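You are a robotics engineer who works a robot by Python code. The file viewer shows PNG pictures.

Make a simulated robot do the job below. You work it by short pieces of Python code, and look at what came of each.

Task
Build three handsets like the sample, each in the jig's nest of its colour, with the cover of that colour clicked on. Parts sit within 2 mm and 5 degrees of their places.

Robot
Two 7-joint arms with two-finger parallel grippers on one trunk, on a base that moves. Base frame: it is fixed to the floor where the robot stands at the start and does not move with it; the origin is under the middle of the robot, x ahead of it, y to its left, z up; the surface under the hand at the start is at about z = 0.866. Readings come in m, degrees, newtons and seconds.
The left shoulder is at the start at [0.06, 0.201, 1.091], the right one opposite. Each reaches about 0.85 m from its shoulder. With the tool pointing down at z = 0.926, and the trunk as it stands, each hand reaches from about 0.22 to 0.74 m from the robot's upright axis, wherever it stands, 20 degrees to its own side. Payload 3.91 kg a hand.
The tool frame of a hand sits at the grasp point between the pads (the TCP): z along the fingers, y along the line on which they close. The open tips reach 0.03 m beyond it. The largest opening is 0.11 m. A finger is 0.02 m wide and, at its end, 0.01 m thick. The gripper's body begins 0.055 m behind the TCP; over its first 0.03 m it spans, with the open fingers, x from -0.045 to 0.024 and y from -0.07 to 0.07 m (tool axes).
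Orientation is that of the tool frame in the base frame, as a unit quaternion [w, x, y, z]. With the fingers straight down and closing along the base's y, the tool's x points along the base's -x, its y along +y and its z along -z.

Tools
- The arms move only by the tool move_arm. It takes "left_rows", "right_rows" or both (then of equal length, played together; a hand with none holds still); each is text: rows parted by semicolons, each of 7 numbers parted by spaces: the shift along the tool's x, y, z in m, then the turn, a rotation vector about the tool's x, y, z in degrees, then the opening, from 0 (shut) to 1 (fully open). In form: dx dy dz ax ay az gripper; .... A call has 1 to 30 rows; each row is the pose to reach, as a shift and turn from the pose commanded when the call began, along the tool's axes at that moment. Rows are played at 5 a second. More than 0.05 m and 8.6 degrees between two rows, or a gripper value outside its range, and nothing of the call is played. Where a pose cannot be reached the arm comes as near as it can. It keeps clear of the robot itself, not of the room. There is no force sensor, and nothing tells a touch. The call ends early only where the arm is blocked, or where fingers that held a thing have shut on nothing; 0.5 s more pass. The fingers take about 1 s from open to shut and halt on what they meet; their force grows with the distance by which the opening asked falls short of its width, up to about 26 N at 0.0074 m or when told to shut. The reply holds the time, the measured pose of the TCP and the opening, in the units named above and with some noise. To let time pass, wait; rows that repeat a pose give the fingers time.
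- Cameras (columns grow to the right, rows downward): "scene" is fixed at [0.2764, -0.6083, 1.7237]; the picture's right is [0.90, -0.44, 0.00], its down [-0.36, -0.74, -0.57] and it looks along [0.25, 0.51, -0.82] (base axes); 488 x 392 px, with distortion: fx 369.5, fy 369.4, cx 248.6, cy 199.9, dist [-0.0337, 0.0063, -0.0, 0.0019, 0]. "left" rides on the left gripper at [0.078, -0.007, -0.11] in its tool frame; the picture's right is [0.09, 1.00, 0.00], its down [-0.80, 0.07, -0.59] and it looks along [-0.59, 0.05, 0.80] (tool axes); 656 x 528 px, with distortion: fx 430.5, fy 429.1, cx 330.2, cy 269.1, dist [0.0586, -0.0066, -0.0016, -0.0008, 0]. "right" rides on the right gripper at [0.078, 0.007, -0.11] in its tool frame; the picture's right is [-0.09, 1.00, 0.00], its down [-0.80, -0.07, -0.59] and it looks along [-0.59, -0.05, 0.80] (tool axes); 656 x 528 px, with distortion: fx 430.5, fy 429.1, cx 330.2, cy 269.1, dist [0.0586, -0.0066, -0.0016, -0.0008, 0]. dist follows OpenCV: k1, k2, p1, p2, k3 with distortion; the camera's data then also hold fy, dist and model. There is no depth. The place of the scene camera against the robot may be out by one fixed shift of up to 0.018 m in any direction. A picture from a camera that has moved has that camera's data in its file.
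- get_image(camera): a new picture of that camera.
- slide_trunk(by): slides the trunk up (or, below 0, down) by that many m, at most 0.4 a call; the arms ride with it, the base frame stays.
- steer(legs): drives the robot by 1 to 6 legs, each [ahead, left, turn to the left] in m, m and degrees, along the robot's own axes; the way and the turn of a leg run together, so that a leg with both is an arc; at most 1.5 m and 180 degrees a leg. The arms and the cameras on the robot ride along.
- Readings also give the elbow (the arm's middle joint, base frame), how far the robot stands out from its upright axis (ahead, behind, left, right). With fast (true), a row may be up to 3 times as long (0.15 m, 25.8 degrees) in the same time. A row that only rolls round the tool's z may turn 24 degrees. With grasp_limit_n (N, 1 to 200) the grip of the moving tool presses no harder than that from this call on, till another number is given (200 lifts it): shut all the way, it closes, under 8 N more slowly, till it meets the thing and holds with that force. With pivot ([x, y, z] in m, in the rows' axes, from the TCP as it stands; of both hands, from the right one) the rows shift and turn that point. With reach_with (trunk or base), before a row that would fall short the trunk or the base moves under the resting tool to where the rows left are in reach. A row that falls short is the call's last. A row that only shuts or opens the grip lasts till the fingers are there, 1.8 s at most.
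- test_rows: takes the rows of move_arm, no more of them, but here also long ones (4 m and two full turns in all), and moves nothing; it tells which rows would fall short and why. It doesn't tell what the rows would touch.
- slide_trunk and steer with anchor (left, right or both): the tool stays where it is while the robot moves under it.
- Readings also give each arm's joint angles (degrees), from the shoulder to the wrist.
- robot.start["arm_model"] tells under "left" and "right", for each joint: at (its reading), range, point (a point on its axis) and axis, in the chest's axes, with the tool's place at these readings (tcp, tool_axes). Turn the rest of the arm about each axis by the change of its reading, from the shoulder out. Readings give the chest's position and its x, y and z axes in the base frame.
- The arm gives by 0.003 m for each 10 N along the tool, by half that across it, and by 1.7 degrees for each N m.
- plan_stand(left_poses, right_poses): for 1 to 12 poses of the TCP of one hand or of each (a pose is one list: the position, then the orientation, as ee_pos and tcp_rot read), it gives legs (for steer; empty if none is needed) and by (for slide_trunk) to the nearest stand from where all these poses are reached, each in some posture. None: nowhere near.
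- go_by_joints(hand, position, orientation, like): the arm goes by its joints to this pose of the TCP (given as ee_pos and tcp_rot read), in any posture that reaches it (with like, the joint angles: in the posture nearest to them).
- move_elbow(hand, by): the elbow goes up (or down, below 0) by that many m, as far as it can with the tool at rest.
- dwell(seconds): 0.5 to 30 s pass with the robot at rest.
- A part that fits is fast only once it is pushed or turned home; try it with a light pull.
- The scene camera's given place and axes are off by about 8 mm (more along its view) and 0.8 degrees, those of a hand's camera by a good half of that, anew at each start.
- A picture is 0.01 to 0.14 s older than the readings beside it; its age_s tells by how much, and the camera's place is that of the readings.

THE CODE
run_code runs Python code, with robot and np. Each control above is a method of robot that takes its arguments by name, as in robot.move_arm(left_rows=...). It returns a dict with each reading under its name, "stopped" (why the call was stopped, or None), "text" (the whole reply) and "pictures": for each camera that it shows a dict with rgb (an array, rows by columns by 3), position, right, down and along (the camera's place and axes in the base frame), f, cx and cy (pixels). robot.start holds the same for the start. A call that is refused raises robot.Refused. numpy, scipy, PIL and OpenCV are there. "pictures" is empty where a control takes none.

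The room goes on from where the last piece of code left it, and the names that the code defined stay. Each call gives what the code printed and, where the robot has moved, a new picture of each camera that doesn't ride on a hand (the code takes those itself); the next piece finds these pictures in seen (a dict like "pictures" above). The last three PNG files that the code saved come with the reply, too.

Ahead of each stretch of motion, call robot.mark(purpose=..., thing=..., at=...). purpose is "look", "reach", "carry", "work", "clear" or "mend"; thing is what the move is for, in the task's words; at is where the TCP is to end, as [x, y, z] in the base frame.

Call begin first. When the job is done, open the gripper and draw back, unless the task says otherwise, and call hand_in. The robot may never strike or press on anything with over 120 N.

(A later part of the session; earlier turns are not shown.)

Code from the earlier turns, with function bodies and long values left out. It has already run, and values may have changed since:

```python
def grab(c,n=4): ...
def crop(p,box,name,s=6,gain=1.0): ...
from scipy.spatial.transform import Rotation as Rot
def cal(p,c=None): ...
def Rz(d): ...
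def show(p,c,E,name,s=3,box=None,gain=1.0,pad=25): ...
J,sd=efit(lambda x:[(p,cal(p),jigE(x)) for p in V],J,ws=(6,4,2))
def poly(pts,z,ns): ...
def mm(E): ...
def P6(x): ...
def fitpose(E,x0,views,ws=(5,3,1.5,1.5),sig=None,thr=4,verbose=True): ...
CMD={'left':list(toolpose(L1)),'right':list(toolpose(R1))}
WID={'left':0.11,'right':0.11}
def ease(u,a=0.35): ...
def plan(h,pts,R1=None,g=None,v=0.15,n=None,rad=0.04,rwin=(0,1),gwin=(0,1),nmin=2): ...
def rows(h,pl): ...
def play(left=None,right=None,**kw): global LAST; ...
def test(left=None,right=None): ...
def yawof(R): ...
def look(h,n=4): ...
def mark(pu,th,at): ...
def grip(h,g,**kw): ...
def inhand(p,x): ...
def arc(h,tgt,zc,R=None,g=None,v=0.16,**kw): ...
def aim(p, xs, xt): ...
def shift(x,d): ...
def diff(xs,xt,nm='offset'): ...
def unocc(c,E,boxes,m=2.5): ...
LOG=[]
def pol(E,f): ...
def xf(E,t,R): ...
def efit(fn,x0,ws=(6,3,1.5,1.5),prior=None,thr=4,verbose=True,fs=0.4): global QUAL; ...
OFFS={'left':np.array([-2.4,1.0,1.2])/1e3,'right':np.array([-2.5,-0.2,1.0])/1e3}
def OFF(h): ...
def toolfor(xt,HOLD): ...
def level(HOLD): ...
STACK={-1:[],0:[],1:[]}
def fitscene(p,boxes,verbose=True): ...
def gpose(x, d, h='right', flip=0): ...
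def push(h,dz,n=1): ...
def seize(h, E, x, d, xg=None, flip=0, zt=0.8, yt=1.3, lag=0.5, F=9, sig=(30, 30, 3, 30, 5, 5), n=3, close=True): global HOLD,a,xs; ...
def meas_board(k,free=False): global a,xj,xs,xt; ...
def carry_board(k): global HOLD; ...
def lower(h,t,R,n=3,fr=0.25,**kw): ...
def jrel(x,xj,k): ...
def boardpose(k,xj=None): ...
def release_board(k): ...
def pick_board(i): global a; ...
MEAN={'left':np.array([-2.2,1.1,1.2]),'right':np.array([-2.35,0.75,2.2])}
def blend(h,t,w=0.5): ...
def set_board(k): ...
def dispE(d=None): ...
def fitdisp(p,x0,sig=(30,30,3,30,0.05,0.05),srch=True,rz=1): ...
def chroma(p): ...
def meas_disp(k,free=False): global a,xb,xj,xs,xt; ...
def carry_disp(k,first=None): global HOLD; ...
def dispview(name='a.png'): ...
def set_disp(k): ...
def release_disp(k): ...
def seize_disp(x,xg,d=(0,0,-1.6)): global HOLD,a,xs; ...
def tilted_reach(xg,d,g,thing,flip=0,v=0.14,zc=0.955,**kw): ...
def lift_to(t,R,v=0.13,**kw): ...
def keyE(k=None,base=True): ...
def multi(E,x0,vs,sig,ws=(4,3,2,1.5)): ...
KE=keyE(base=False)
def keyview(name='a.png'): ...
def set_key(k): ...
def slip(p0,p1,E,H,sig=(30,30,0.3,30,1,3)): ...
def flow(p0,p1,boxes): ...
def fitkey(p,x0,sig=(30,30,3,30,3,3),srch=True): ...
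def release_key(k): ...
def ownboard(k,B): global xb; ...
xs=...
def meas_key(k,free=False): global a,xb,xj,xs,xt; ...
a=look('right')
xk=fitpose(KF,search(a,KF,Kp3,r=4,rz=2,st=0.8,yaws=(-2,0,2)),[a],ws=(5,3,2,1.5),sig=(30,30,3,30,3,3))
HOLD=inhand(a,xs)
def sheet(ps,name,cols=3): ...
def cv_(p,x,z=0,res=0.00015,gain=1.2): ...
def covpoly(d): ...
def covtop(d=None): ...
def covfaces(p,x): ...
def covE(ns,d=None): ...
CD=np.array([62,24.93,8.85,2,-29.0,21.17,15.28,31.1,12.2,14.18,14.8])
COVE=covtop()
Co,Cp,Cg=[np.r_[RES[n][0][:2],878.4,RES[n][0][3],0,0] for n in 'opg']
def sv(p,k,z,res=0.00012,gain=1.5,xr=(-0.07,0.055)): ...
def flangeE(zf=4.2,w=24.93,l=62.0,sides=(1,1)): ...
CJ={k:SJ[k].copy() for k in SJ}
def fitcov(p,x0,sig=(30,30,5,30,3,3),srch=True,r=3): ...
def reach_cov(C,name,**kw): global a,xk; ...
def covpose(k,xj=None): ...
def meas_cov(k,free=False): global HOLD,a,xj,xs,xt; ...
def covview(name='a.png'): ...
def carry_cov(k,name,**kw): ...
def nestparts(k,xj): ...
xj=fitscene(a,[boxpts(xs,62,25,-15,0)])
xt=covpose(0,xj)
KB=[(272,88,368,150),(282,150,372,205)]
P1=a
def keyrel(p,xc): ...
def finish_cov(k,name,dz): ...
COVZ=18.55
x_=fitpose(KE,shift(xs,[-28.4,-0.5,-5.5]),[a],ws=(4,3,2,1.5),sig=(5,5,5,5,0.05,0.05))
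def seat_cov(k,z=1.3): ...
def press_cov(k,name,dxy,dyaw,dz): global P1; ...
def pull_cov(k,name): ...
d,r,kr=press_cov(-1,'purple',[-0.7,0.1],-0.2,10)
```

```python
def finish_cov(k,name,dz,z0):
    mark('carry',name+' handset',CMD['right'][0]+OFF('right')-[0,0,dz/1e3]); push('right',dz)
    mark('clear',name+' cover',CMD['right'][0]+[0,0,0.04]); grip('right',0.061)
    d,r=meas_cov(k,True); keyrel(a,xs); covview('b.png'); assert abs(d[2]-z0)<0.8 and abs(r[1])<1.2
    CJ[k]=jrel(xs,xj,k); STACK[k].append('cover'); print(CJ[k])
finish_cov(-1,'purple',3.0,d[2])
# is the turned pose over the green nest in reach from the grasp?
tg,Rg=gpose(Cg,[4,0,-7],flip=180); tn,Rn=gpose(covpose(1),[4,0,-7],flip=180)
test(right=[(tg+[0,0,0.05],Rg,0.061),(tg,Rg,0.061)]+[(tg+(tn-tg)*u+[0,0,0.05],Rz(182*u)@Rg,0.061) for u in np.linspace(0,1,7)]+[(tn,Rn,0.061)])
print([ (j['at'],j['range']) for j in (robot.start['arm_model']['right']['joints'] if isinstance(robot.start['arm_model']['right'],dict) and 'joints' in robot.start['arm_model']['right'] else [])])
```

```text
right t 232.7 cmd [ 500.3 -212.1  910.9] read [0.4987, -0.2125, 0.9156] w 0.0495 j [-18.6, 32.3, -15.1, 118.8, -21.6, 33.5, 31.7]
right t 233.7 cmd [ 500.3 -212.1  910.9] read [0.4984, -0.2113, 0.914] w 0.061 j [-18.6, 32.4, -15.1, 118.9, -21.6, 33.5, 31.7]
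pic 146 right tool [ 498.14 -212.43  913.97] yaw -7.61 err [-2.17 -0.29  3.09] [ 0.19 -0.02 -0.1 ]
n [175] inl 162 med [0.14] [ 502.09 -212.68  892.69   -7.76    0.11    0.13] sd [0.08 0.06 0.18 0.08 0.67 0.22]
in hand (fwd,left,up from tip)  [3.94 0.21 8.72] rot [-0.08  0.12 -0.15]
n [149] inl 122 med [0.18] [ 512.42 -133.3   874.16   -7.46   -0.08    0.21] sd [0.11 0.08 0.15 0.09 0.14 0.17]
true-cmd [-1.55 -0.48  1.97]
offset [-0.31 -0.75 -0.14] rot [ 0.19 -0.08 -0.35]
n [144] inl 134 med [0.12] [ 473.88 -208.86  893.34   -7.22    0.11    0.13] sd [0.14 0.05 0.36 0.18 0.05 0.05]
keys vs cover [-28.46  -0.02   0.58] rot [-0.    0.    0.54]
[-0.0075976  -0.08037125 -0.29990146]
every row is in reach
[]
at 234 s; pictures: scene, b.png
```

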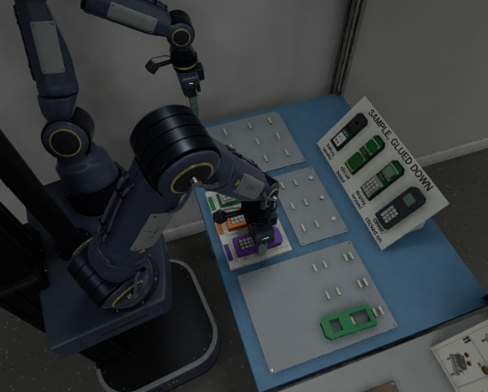

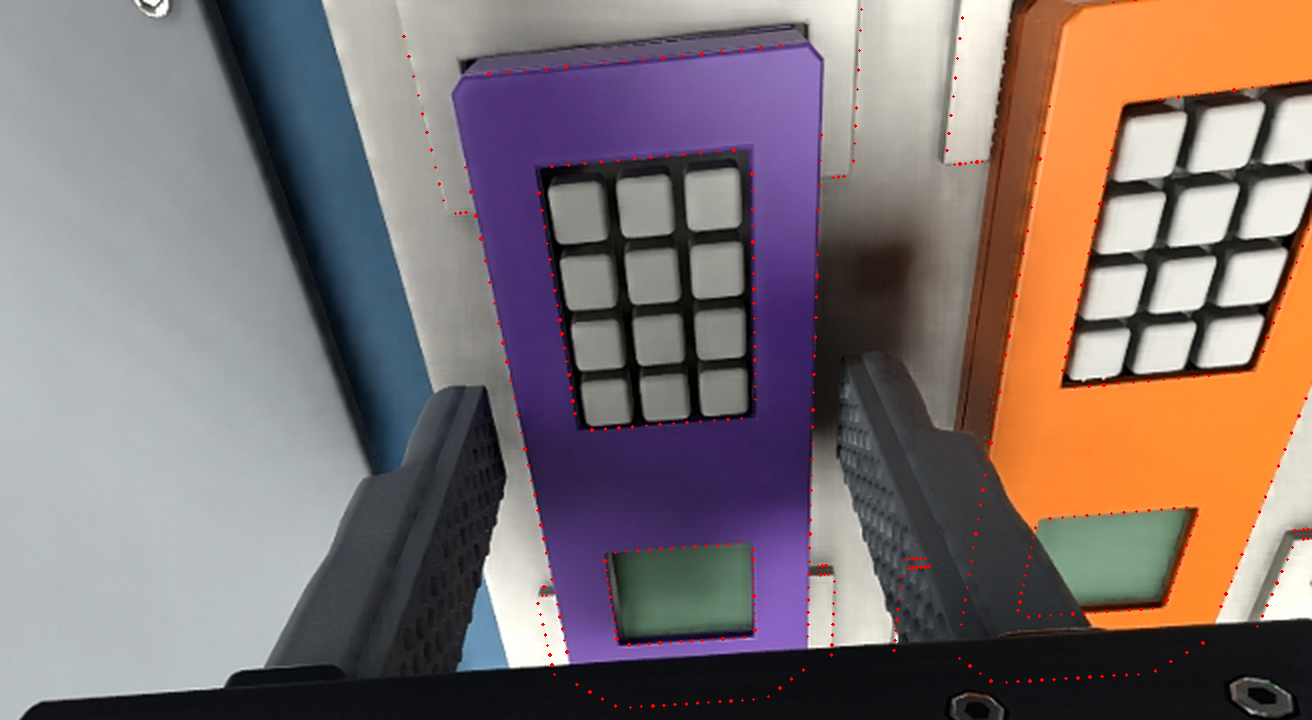

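```python
t,R=gpose(Cg,[4,0,6.5],flip=180); mark('reach','green cover',t-[0,0,0.0135])
play(right=arc('right',t,0.955,R,0.061,n=16))
a=look('right'); xk=fitcov(a,Cg); H_=inhand(a,xk); show(a,cal(a),xf(COVE,*P6(xk)),'a.png',2,(0,0,656,400))
assert QUAL>120 and np.abs(xk[:4]-Cg[:4]).max()<3
seize('right',COVE,xk,[4,0,-7],xg=np.r_[xk[:4],0,0],flip=180,sig=(30,30,5,30,3,3),zt=1.4,yt=1.6,F=26,n=3,lag=0.2)
show(a,cal(a),xf(COVE,*P6(xs)),'b.png',2,(0,0,656,400)); print(LAST['text'])
```

```text
right t 237.8 cmd [ 593.7 -485.6  912.8] read [0.5925, -0.4857, 0.9151] w 0.061 j [18.0, 38.3, -14.3, 82.5, -11.3, 50.8, -13.3]
pic 147 right tool [ 593.27 -483.56  914.53] yaw -9.01 err [-0.46  2.08  1.73] [0.   0.05 0.23]
n [180] inl 143 med [0.28] [ 596.82 -484.53  878.26  170.83   -0.57    0.11] sd [0.1  0.06 0.24 0.09 0.83 0.25]
in hand (fwd,left,up from tip)  [ 3.69 -0.4  -6.26] rot [ -0.26  -0.91 179.84]
right t 238.7 cmd [ 593.3 -486.   899.3] read [0.5919, -0.4865, 0.9016] w 0.061 j [18.6, 39.9, -14.4, 82.6, -11.0, 49.2, -13.0]
pic 148 right tool [ 591.5  -486.01  900.44] yaw -9.58 err [-1.83 -0.04  1.11] [-0.    0.25 -0.18]
n [161] inl 132 med [0.23] [ 595.18 -486.49  878.34  170.73   -1.24    0.3 ] sd [0.1  0.06 0.21 0.08 0.83 0.38]
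in hand (fwd,left,up from tip)  [3.79 0.16 7.91] rot [   0.78    2.   -179.68]
tip error (tool axes) [ 0.15  0.29 -0.88]
right t 240.0 cmd [ 593.3 -486.   899.3] read [0.592, -0.4861, 0.9019] w 0.0491 j [18.6, 39.8, -14.4, 82.7, -11.1, 48.9, -12.9]
pic 149 right tool [ 593.23 -485.33  901.19] yaw -9.45 err [-0.1   0.65  1.85] [-0.05 -0.   -0.05]
n [141] inl 119 med [0.23] [ 596.89 -486.32  878.96  170.83   -1.37    0.38] sd [0.1  0.06 0.23 0.09 0.89 0.4 ]
in hand (fwd,left,up from tip)  [ 3.75 -0.37  7.77] rot [   0.5     2.2  -179.71]
t: 240.0
left_ee_pos: [0.4982, 0.2104, 1.0393]
left_tcp_rot: [0.0, 0.066, 0.998, 0.0]
left_grip_width: 0.0802
left_joint angles: [-10.5, 11.8, -10.7, 111.5, -20.9, 58.6, 3.8]
left_elbow: [0.236, 0.2599, 1.4047]
right_ee_pos: [0.592, -0.4861, 0.9019]
right_tcp_rot: [0.001, 0.083, 0.997, 0.0]
right_grip_width: 0.0491
right_joint angles: [18.6, 39.8, -14.4, 82.7, -11.1, 48.9, -12.9]
right_elbow: [0.3741, -0.3969, 1.3146]
right joints allow a turn about the tool's z of: [230.0, -180.0]
trunk travel left (down, up): [-0.535, 0.055]
robot x, y, heading: [0.1098, -0.0408, 0.2]
stands out: [0.539, 0.287, 0.366, 0.504]
chest position: [0.1093, -0.0398, 1.0905]
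chest axes: [[1.0, 0.0, -0.0017], [0.0, 1.0, 0.0003], [0.0017, -0.0003, 1.0]]
at 240 s; pictures: scene, a.png, b.png
```

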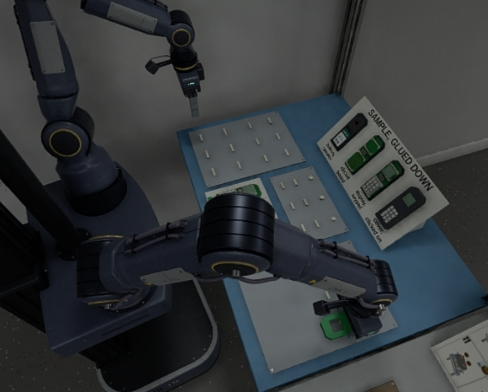

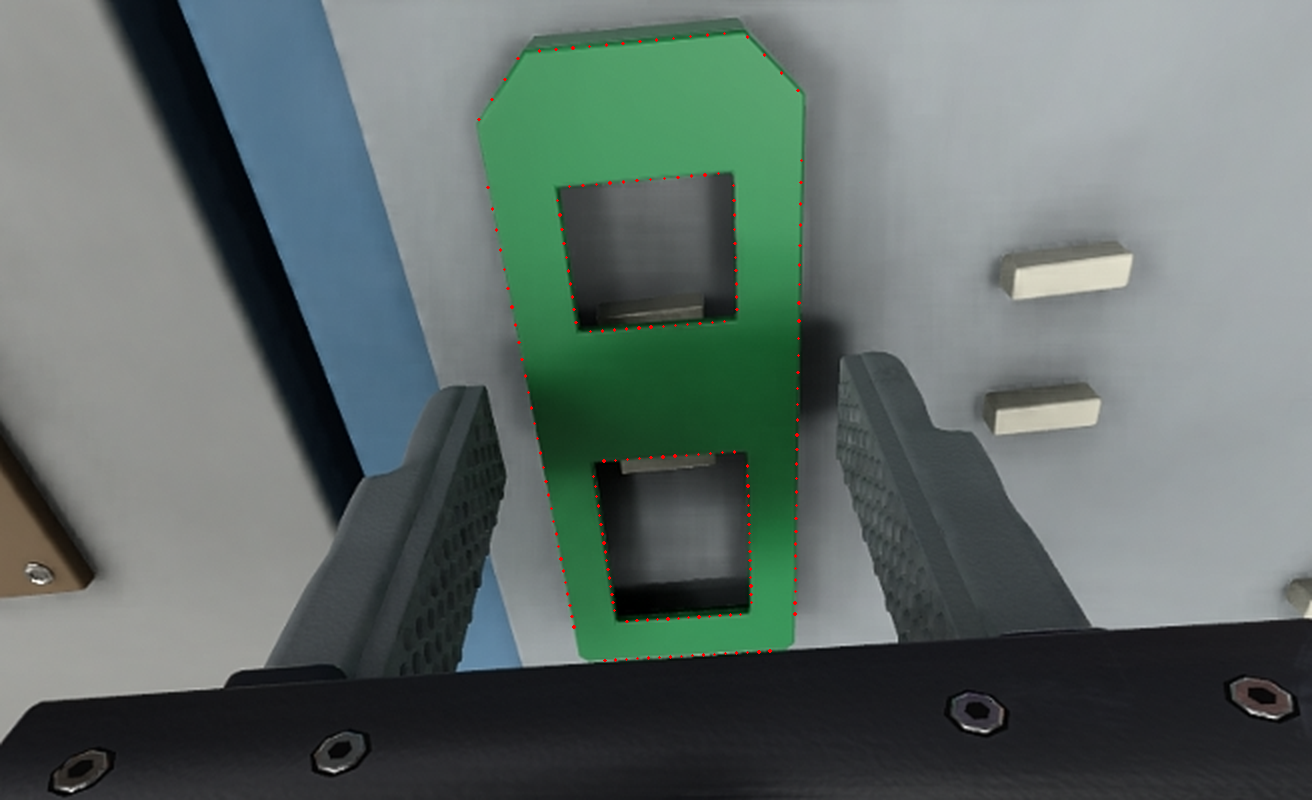

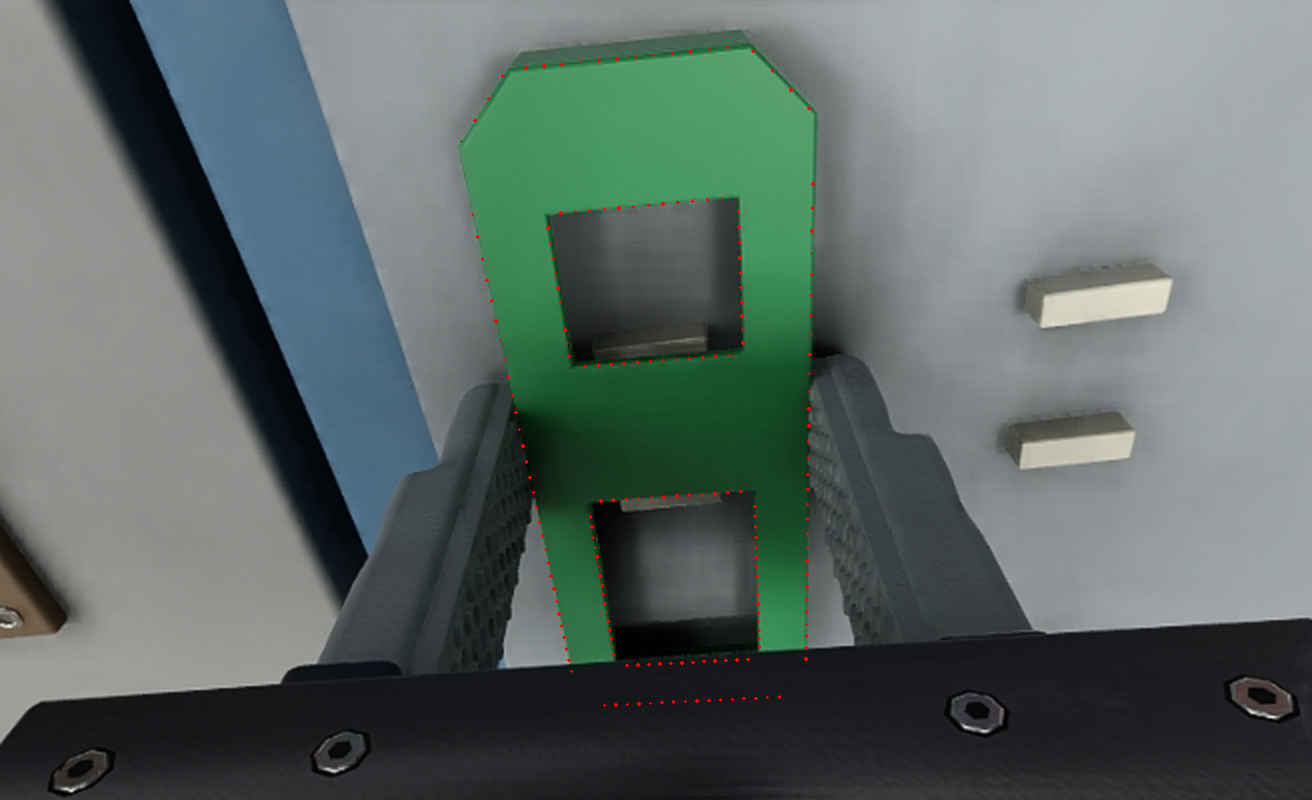

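```python
t,R=toolfor(shift(covpose(1),[-1.7,0.5,9.5]),level(HOLD)); R0_=CMD['right'][1]
ang=(yawof(R)-yawof(R0_))%360; print(ang)
pl0=arc('right',t,0.968,None,n=30,rad=0.045)
plg=[(p,Rz(ang*ease((i+1-2.5)/25.5,0.14))@R0_,0) for i,(p,_,g) in enumerate(pl0)]
for p,R_,g in plg: print((p*1e3).round(1),round(yawof(R_),1))
print(np.degrees(Rot.from_matrix(plg[-1][1]@R.T).as_rotvec())); print(rows('right',plg)[-400:]); test(right=plg)
```

```text
181.9988372186197
[ 593.3 -486.   899.9] -9.4
[ 593.3 -486.   902.6] -9.4
[ 593.3 -486.   908.2] -9.2
[ 593.3 -486.   917.1] -6.9
[ 593.3 -485.9  929.5] -1.5
[ 592.9 -483.1  945. ] 6.2
[ 591.2 -472.   960. ] 14.4
[ 588.1 -452.3  967.3] 22.5
[ 584.5 -429.   968. ] 30.7
[ 580.6 -404.6  968. ] 38.8
[ 576.8 -379.6  968. ] 47.0
[ 572.9 -354.7  968. ] 55.1
[ 569.  -329.8  968. ] 63.3
[ 565.1 -304.9  968. ] 71.4
[ 561.2 -279.9  968. ] 79.6
[ 557.3 -255.   968. ] 87.7
[ 553.4 -230.1  968. ] 95.9
[ 549.5 -205.1  968. ] 104.0
[ 545.7 -180.2  968. ] 112.2
[ 541.8 -155.3  968. ] 120.3
[ 538.  -130.8  968. ] 128.5
[ 534.3 -107.6  968. ] 136.6
[531.  -86.3 967.2] 144.8
[528.2 -68.4 962.1] 152.9
[526.5 -57.5 951.2] 161.0
[526.2 -55.2 939.1] 167.8
[526.2 -55.2 930.2] 171.7
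[526.2 -55.2 924.6] 172.6
[526.2 -55.2 921.9] 172.6
[526.2 -55.2 921.4] 172.6
[0.00080702 0.05284895 0.00000275]
89 -0.14876 0.01702 -162.30677 0.00000;0.13585 0.41181 -0.05198 -0.15616 0.01787 -170.37926 0.00000;0.13660 0.41403 -0.03989 -0.16237 0.01858 -177.15897 0.00000;0.13660 0.41403 -0.03096 0.16400 -0.01876 178.93455 0.00000;0.13661 0.41403 -0.02538 0.16314 -0.01867 178.00109 0.00000;0.13661 0.41403 -0.02269 0.16314 -0.01867 178.00109 0.00000;0.13661 0.41403 -0.02210 0.16314 -0.01867 178.00109 0.00000
every row is in reach
at 240 s; pictures: scene
```

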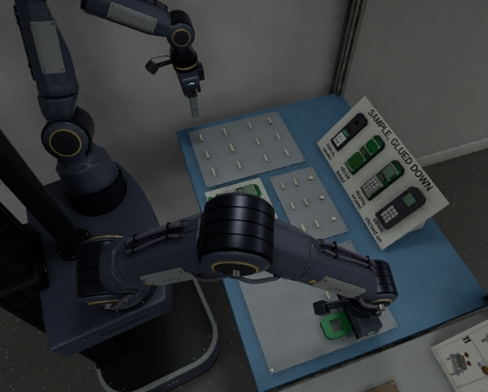

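```python
def rows(h,pl):
    p0,R0_=CMD[h]; out=[]; prev=np.zeros(3)
    for p,R,g in pl:
        rv=np.degrees(Rot.from_matrix(R0_.T@R).as_rotvec()); n=np.linalg.norm(rv)
        if n>90 and np.linalg.norm(rv*(1-360/n)-prev)<np.linalg.norm(rv-prev): rv=rv*(1-360/n)
        prev=rv; out.append(' '.join('%.5f'%v for v in np.r_[R0_.T@(p-p0),rv,np.clip(g/0.11,0,1)]))
    return ';'.join(out)
print(rows('right',plg)[-200:]); test(right=plg)
mark('carry','green cover',t-[0,0,0.0095]); play(right=plg)
meas_cov(1); covview(); crop(a,(200,0,440,340),'b.png',4,1.5)
```

```text
181.06529 0.00000;0.13661 0.41403 -0.02538 -0.16680 0.01909 -181.99876 0.00000;0.13661 0.41403 -0.02269 -0.16680 0.01909 -181.99876 0.00000;0.13661 0.41403 -0.02210 -0.16680 0.01909 -181.99876 0.00000
every row is in reach
right t 247.0 cmd [526.2 -55.2 921.4] read [0.5235, -0.0556, 0.9235] w 0.0491 j [-9.5, 48.1, 24.8, 103.6, -47.2, 52.9, -108.1]
pic 150 right tool [523.47 -54.45 923.41] yaw 172.67 err [-2.69  0.74  2.06] [-0.09  0.12  0.07]
n [141] inl 106 med [0.24] [519.98 -53.86 901.49  -7.19  -1.35   0.21] sd [0.09 0.06 0.22 0.09 0.44 0.4 ]
in hand (fwd,left,up from tip)  [ 3.47 -0.19  8.07] rot [   0.07    1.94 -179.85]
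n [175] inl 132 med [0.25] [ 510.47 -133.26  873.46   -7.38    0.03   -0.15] sd [0.12 0.07 0.15 0.08 0.16 0.19]
true-cmd [-0.25  0.63  1.72]
offset [-0.12  0.56  9.44] rot [-1.38  0.36  0.05]
at 247 s; pictures: scene, a.png, b.png
```

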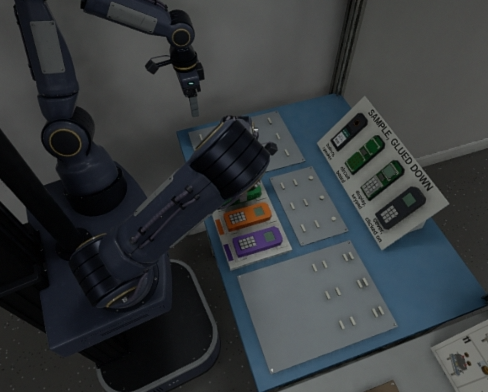

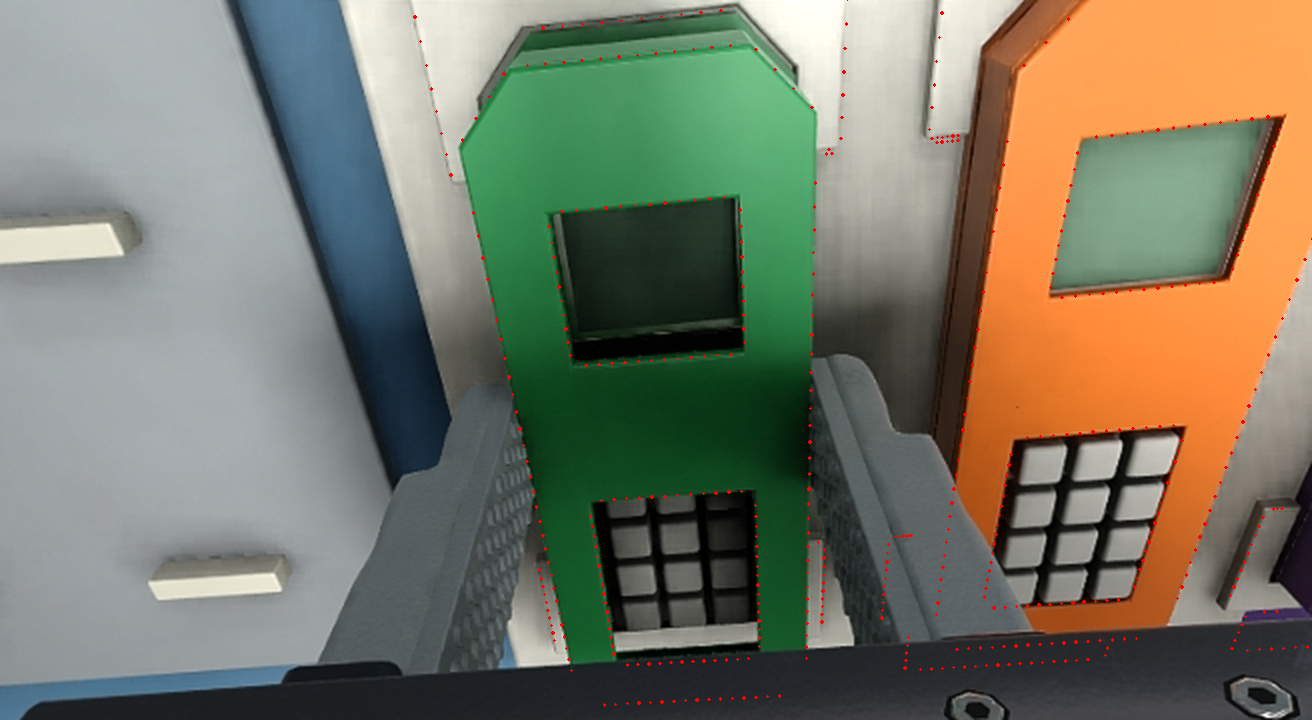

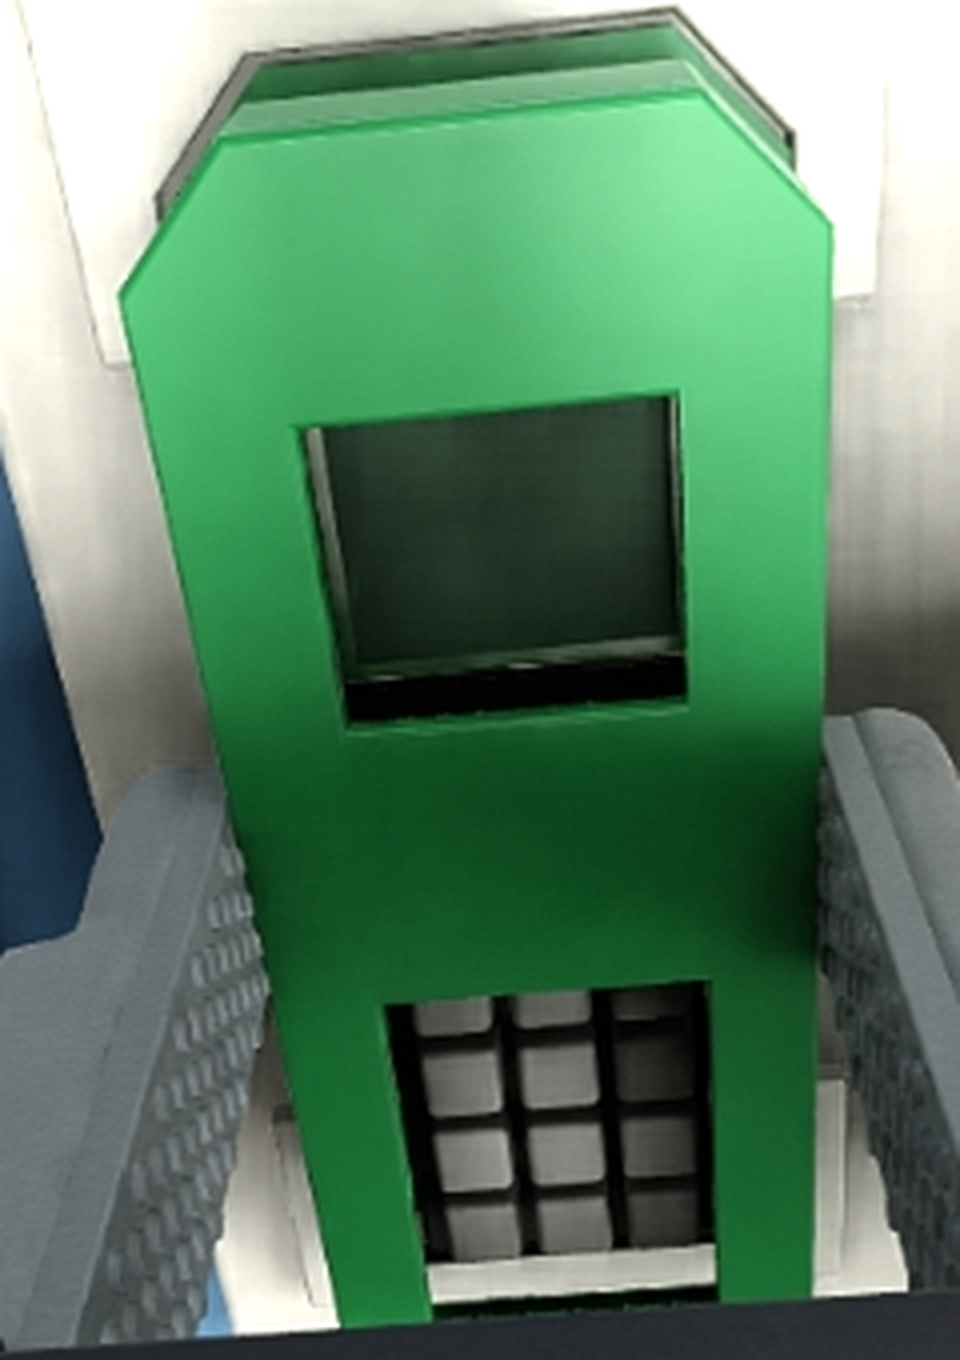

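```python
FL=mm(pol(poly(covpoly(CD),0,[0,8,20,8,0,0,0,0]),0))
x0=shift(xt,[0,0,4-COVZ]); ok=unocc(cal(a),xf(FL,*P6(x0)),[xf(np.c_[np.array([(x,y,z) for x,y in covpoly(CD) for z in(0,-14.8)])/1e3,np.zeros((16,3))],*P6(xs))[:,:3]],1.2)
xf_=fitpose(FL[ok],x0,[a],ws=(1.5,1.2,1.0),sig=(2,2,0.05,0.05,0.01,0.01)); diff(xf_,x0,'flange vs stored'); diff(xs,xf_)
x_=fitpose(KE[KE[:,0]<0.010],shift(xt,[-28.9,-0.4,0.5]),[a],ws=(3,2,1.5),sig=(5,5,0.3,5,0.05,0.05)); diff(x_,xt,'keys vs target')
show(a,cal(a),np.vstack([xf(FL[ok],*P6(xf_)),xf(COVE,*P6(xs))]),'a.png',6,(220,0,420,120),1.2)
```

```text
n [25] inl 24 med [0.16] [520.4  -54.54 877.5   -7.23   0.03  -0.15] sd [0.09 0.17 0.05 0.05 0.01 0.01]
flange vs stored [ 0.32 -0.08 -0.  ] rot [0. 0. 0.]
offset [-0.44  0.64 23.99] rot [-1.38  0.36  0.04]
n [104] inl 71 med [0.37] [490.55 -50.66 892.4   -6.95   0.03  -0.15] sd [0.26 0.09 0.29 0.46 0.05 0.05]
keys vs target [-29.74   0.03   0.42] rot [-0.   -0.    0.28]
at 247 s; pictures: a.png
```

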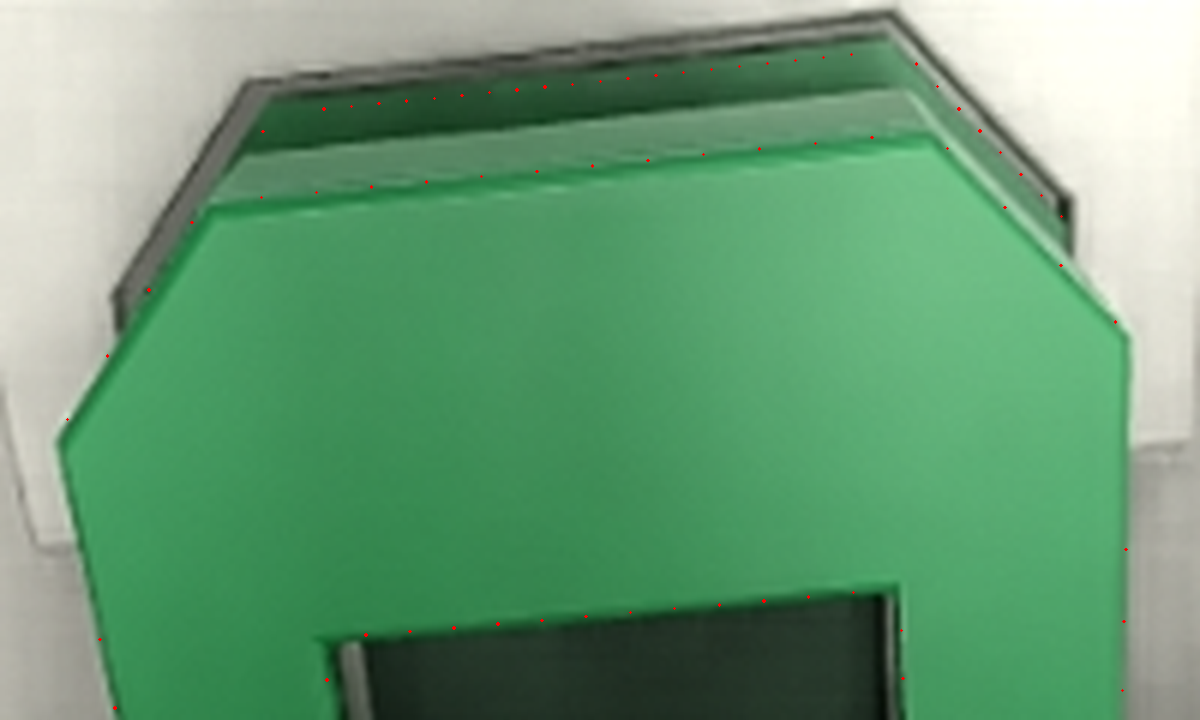

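```python
MEAN['right']=np.array([0.1,0.45,1.9]); OFFS['right']=np.array([-0.002,0.0003,0.002])
xt=shift(xt,[0.1,0,0]); seat_cov(1); crop(a,(200,0,440,340),'b.png',4,1.5)
def keyrel(p,xc):
    x=fitpose(KE,shift(xc,[-29.3,0,0]),[p],ws=(4,3,2,1.5),sig=(5,5,5,5,0.05,0.05)); return diff(x,xc,'keys vs cover')[0]
keyrel(a,xs)
```

```text
right t 248.2 cmd [526.2 -55.7 913.1] read [0.5241, -0.0562, 0.9142] w 0.0491 j [-9.5, 48.9, 24.1, 103.9, -48.0, 51.7, -107.4]
pic 151 right tool [523.87 -54.05 915.1 ] yaw 172.53 err [-2.28  1.64  1.99] [ 0.02  0.09 -0.04]
n [141] inl 111 med [0.26] [520.49 -53.4  893.27  -7.29  -1.2    0.24] sd [0.09 0.06 0.21 0.09 0.44 0.39]
in hand (fwd,left,up from tip)  [ 3.38 -0.2   8.17] rot [   0.15    1.89 -179.81]
n [162] inl 126 med [0.24] [ 510.71 -132.06  873.52   -7.72   -0.03    0.2 ] sd [0.11 0.09 0.14 0.09 0.14 0.2 ]
true-cmd [-0.81  0.39  1.69]
offset [-0.36 -0.17  1.24] rot [-1.17  0.03  0.27]
n [129] inl 124 med [0.17] [490.91 -50.   892.3   -7.02  -1.2    0.24] sd [0.49 0.1  0.62 0.27 0.05 0.05]
keys vs cover [-29.77  -0.36  -1.11] rot [ 0.   -0.01  0.28]
at 248 s; pictures: scene, a.png, b.png
```

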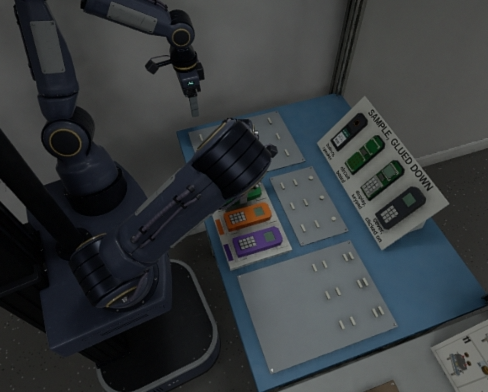

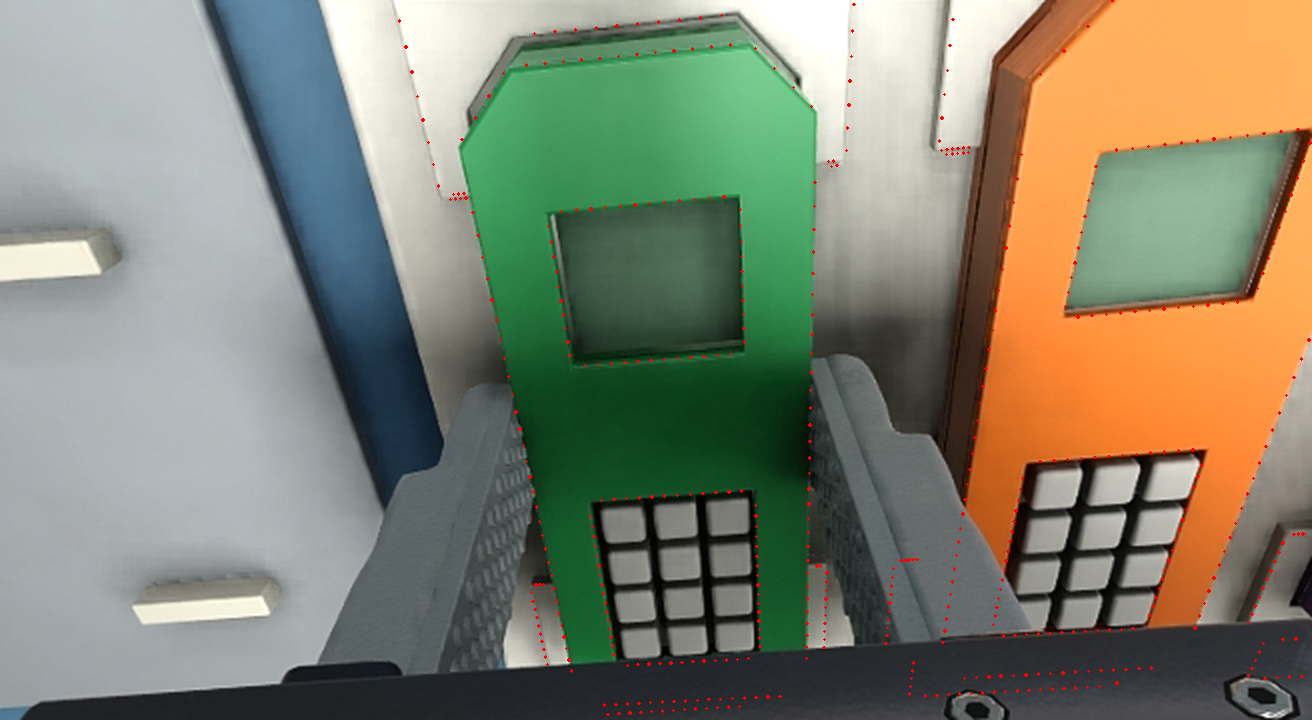

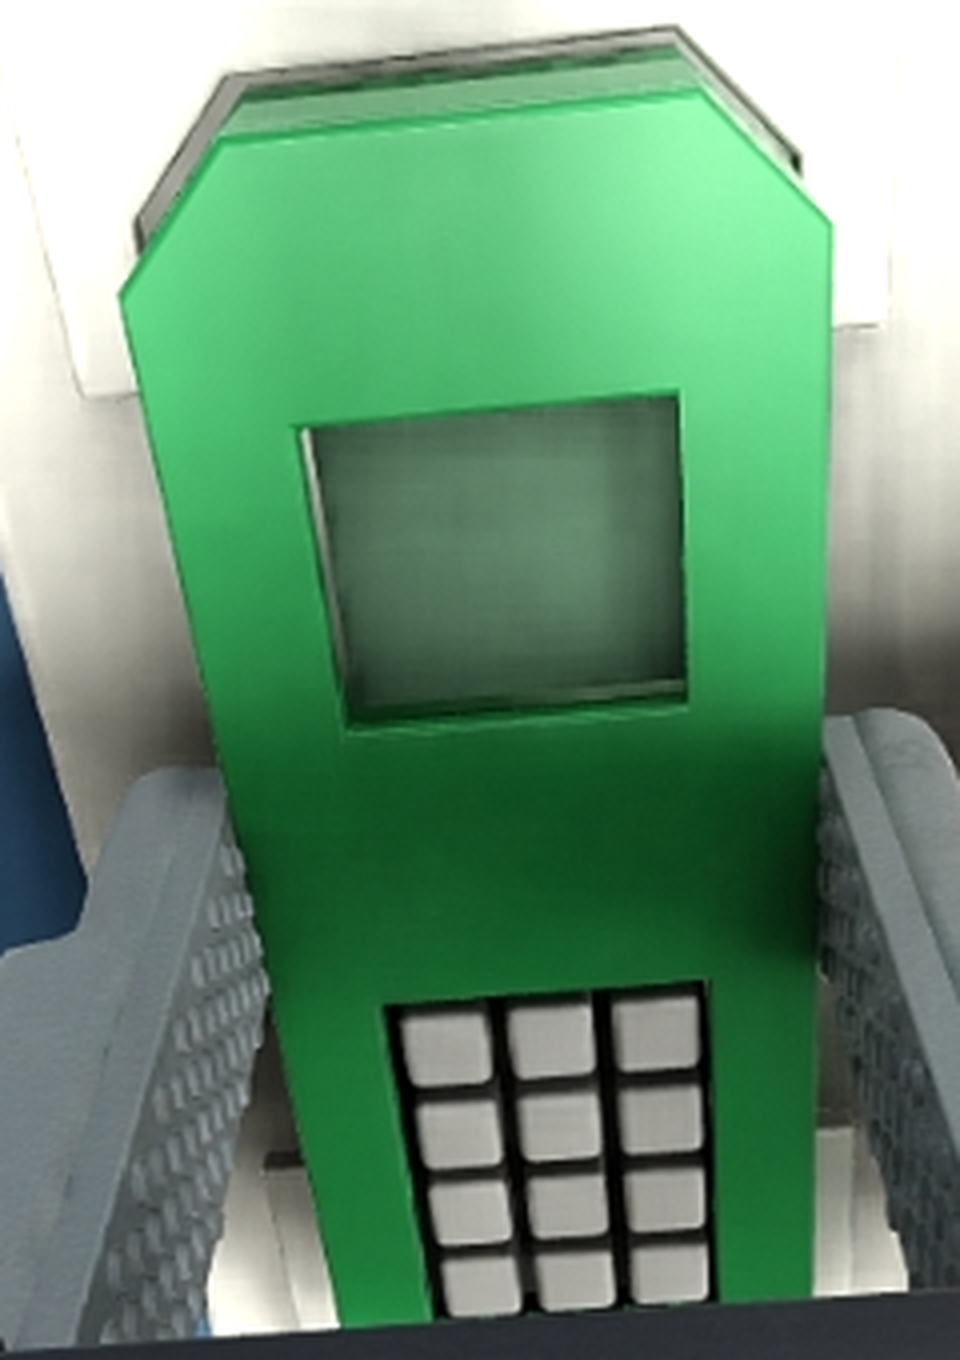

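```python
KB=[(303,254,374,288),(308,288,376,322)]; P0=a
d,r,kr=press_cov(1,'green',[0.15,0.1],-0.05,10); flow(P0,P1,KB); crop(a,(200,0,440,340),'a.png',4,1.4); zp=d[2]
assert d[2]<0.6
pull_cov(1,'green'); crop(a,(200,0,440,340),'b.png',4,1.4)
```

```text
right t 249.1 cmd [526.3 -55.6 903.1] read [0.5251, -0.0554, 0.9144] w 0.0491 j [-9.4, 49.3, 24.0, 103.7, -48.2, 51.5, -107.5]
pic 152 right tool [523.93 -53.9  912.94] yaw 172.60 err [-2.39  1.71  9.83] [ 0.04 -0.11  0.08]
n [141] inl 118 med [0.28] [520.55 -53.29 891.01  -7.21  -1.03   0.24] sd [0.1  0.05 0.22 0.09 0.45 0.42]
in hand (fwd,left,up from tip)  [ 3.45 -0.15  8.07] rot [   0.45    1.7  -179.79]
n [149] inl 118 med [0.26] [ 510.47 -132.34  872.71   -7.7    -0.08    0.08] sd [0.12 0.09 0.14 0.09 0.15 0.22]
true-cmd [-0.57  0.68 10.41]
offset [-0.06  0.23 -0.14] rot [-0.95  0.16  0.35]
n [123] inl 120 med [0.19] [491.09 -50.26 891.71  -6.98  -1.03   0.24] sd [0.51 0.11 0.64 0.3  0.05 0.05]
keys vs cover [-29.61  -0.7    0.56] rot [ 0.   -0.    0.23]
(303, 254) [1.01 2.55] 0.99
(308, 288) [0.98 2.61] 0.989
right t 250.0 cmd [526.3 -55.6 914.2] read [0.5255, -0.0549, 0.915] w 0.0491 j [-9.5, 48.8, 24.2, 104.0, -48.0, 51.6, -107.5]
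pic 153 right tool [524.08 -54.74 915.54] yaw 172.70 err [-2.24  0.87  1.32] [ 0.09 -0.05  0.18]
n [141] inl 122 med [0.26] [520.69 -54.11 893.62  -7.09  -0.89   0.3 ] sd [0.09 0.05 0.22 0.09 0.45 0.4 ]
in hand (fwd,left,up from tip)  [ 3.44 -0.16  8.08] rot [   0.44    1.55 -179.79]
n [156] inl 119 med [0.27] [ 510.82 -133.26  873.5    -7.47   -0.13   -0.14] sd [0.13 0.1  0.14 0.1  0.18 0.24]
true-cmd [-0.3   0.66  1.16]
offset [0.13 0.3  1.75] rot [-0.77  0.44  0.22]
(303, 254) [-0.01 -0.05] 0.999
(308, 288) [ 0.01 -0.09] 0.998
n [123] inl 121 med [0.18] [491.1  -51.13 894.16  -6.85  -0.89   0.3 ] sd [0.51 0.11 0.64 0.3  0.05 0.05]
keys vs cover [-29.73  -0.7    0.38] rot [ 0.   -0.    0.25]
at 250 s; pictures: scene, a.png, b.png
```

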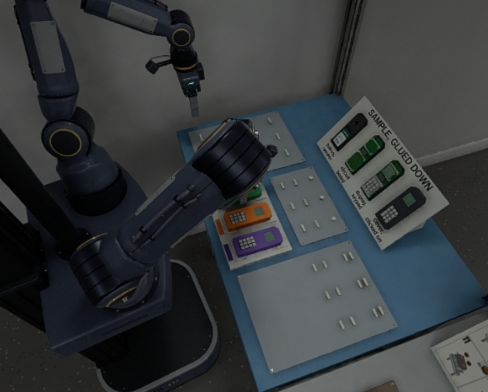

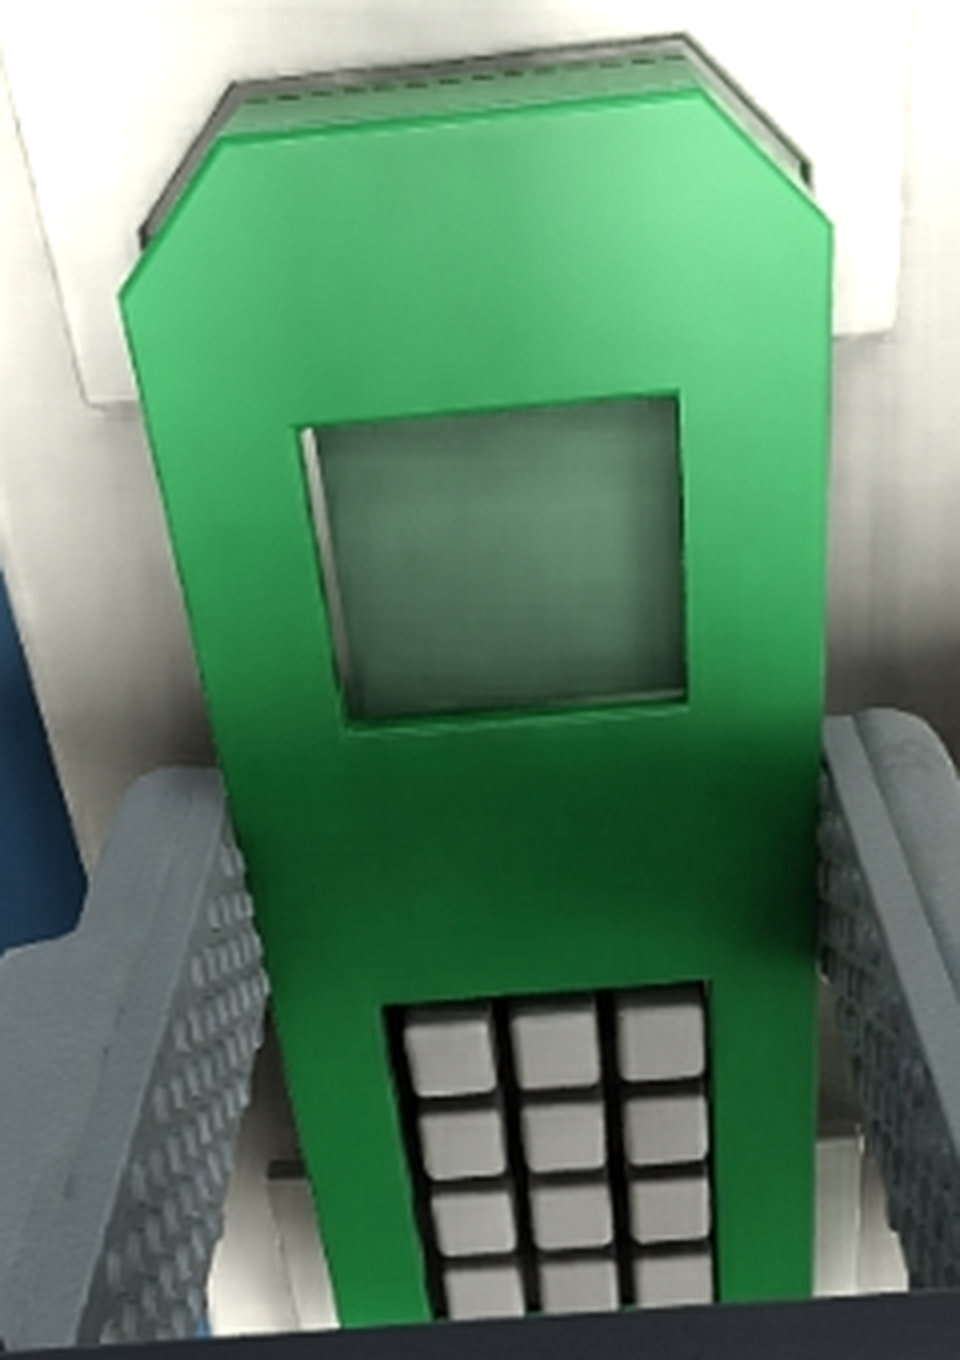

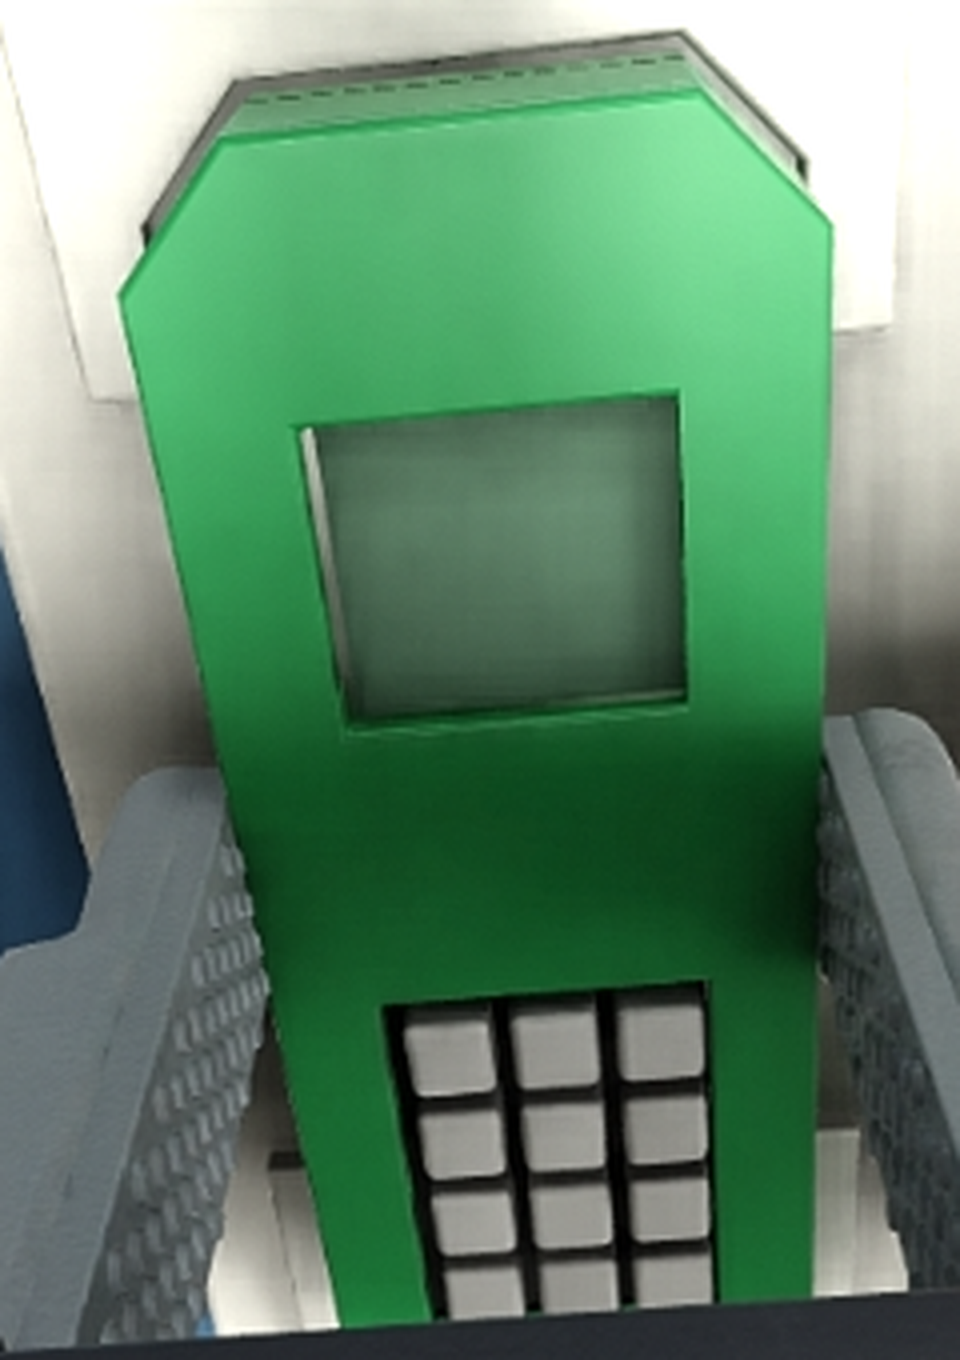

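```python
finish_cov(1,'green',2.8,zp)
tE=np.array([0.53,-0.115,1.02]); mark('clear','green cover',tE); p0=CMD['right'][0]
play(right=plan('right',[p0+[0,0,0.05],tE],None,0.08,v=0.09,gwin=(0.35,0.8),rad=0.03))
a=look('right'); xj=fitscene(a,[]); crop(a,(100,0,600,330),'a.png',3,1.1)
for k in(-1,0,1):
    x=fitcov(a,covpose(k,xj),srch=False); diff(x,shift(xj,[0,80*k,COVZ]),'handset %d vs nest centre'%k)
S_=grab('scene',8); crop(S_,(165,85,460,385),'c.png',4,1.7)
```

```text
right t 250.5 cmd [526.3 -55.6 911.4] read [0.5239, -0.0548, 0.9146] w 0.0491 j [-9.5, 49.0, 24.0, 104.0, -48.1, 51.4, -107.4]
right t 251.3 cmd [526.3 -55.6 911.4] read [0.5233, -0.0559, 0.9115] w 0.0612 j [-9.4, 49.0, 24.0, 104.2, -48.2, 51.4, -107.4]
pic 154 right tool [522.83 -56.7  914.13] yaw 172.64 err [-3.49 -1.09  2.72] [0.02 0.04 0.12]
n [158] inl 141 med [0.26] [520.67 -54.73 892.47  -7.15  -0.43   0.37] sd [0.1  0.06 0.22 0.09 0.84 0.46]
in hand (fwd,left,up from tip)  [ 2.36 -1.67  8.33] rot [   0.43    0.69 -179.79]
n [152] inl 121 med [0.25] [ 510.81 -133.88  874.1    -7.52   -0.22   -0.19] sd [0.11 0.08 0.13 0.08 0.15 0.18]
true-cmd [-1.6  -0.74  2.09]
offset [0.05 0.26 0.13] rot [-0.21  0.55  0.23]
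n [128] inl 128 med [0.15] [491.31 -51.71 893.45  -7.05  -0.43   0.37] sd [0.47 0.1  0.59 0.26 0.05 0.05]
keys vs cover [-29.51  -0.66   0.78] rot [-0.  -0.   0.1]
[-0.53193424 -0.32077395  0.37744858]
right t 253.4 cmd [ 530. -115. 1020.] read [0.5278, -0.1142, 1.0219] w 0.0798 j [-1.4, 32.3, 31.1, 103.6, -37.5, 64.4, -121.5]
pic 155 right tool [ 527.95 -114.06 1022.36] yaw 172.71 err [-2.05  0.94  2.36] [ 0.15 -0.19  0.19]
n [624] inl 527 med [0.22] [ 511.85 -132.82  873.75   -7.43   -0.16   -0.53] sd [0.07 0.04 0.13 0.04 0.11 0.12]
true-cmd [ 0.3  -0.17  1.71]
n [123] inl 104 med [0.13] [ 501.64 -212.11  893.03   -8.04    0.65    0.64] sd [0.4  0.39 1.13 0.44 0.81 0.94]
handset -1 vs nest centre [0.31 0.01 0.51] rot [ 0.8   1.17 -0.61]
n [196] inl 171 med [0.19] [ 511.33 -132.23  891.8    -7.47   -0.27   -0.09] sd [0.17 0.07 0.58 0.13 1.1  0.42]
handset 0 vs nest centre [-0.42  0.47 -0.49] rot [-0.12  0.45 -0.04]
n [169] inl 145 med [0.16] [521.44 -53.5  891.83  -7.2    0.3   -0.4 ] sd [0.2  0.23 0.75 0.2  0.89 0.52]
handset 1 vs nest centre [-0.59 -0.15 -0.25] rot [0.46 0.14 0.23]
at 253 s; pictures: scene, b.png, a.png, c.png
```

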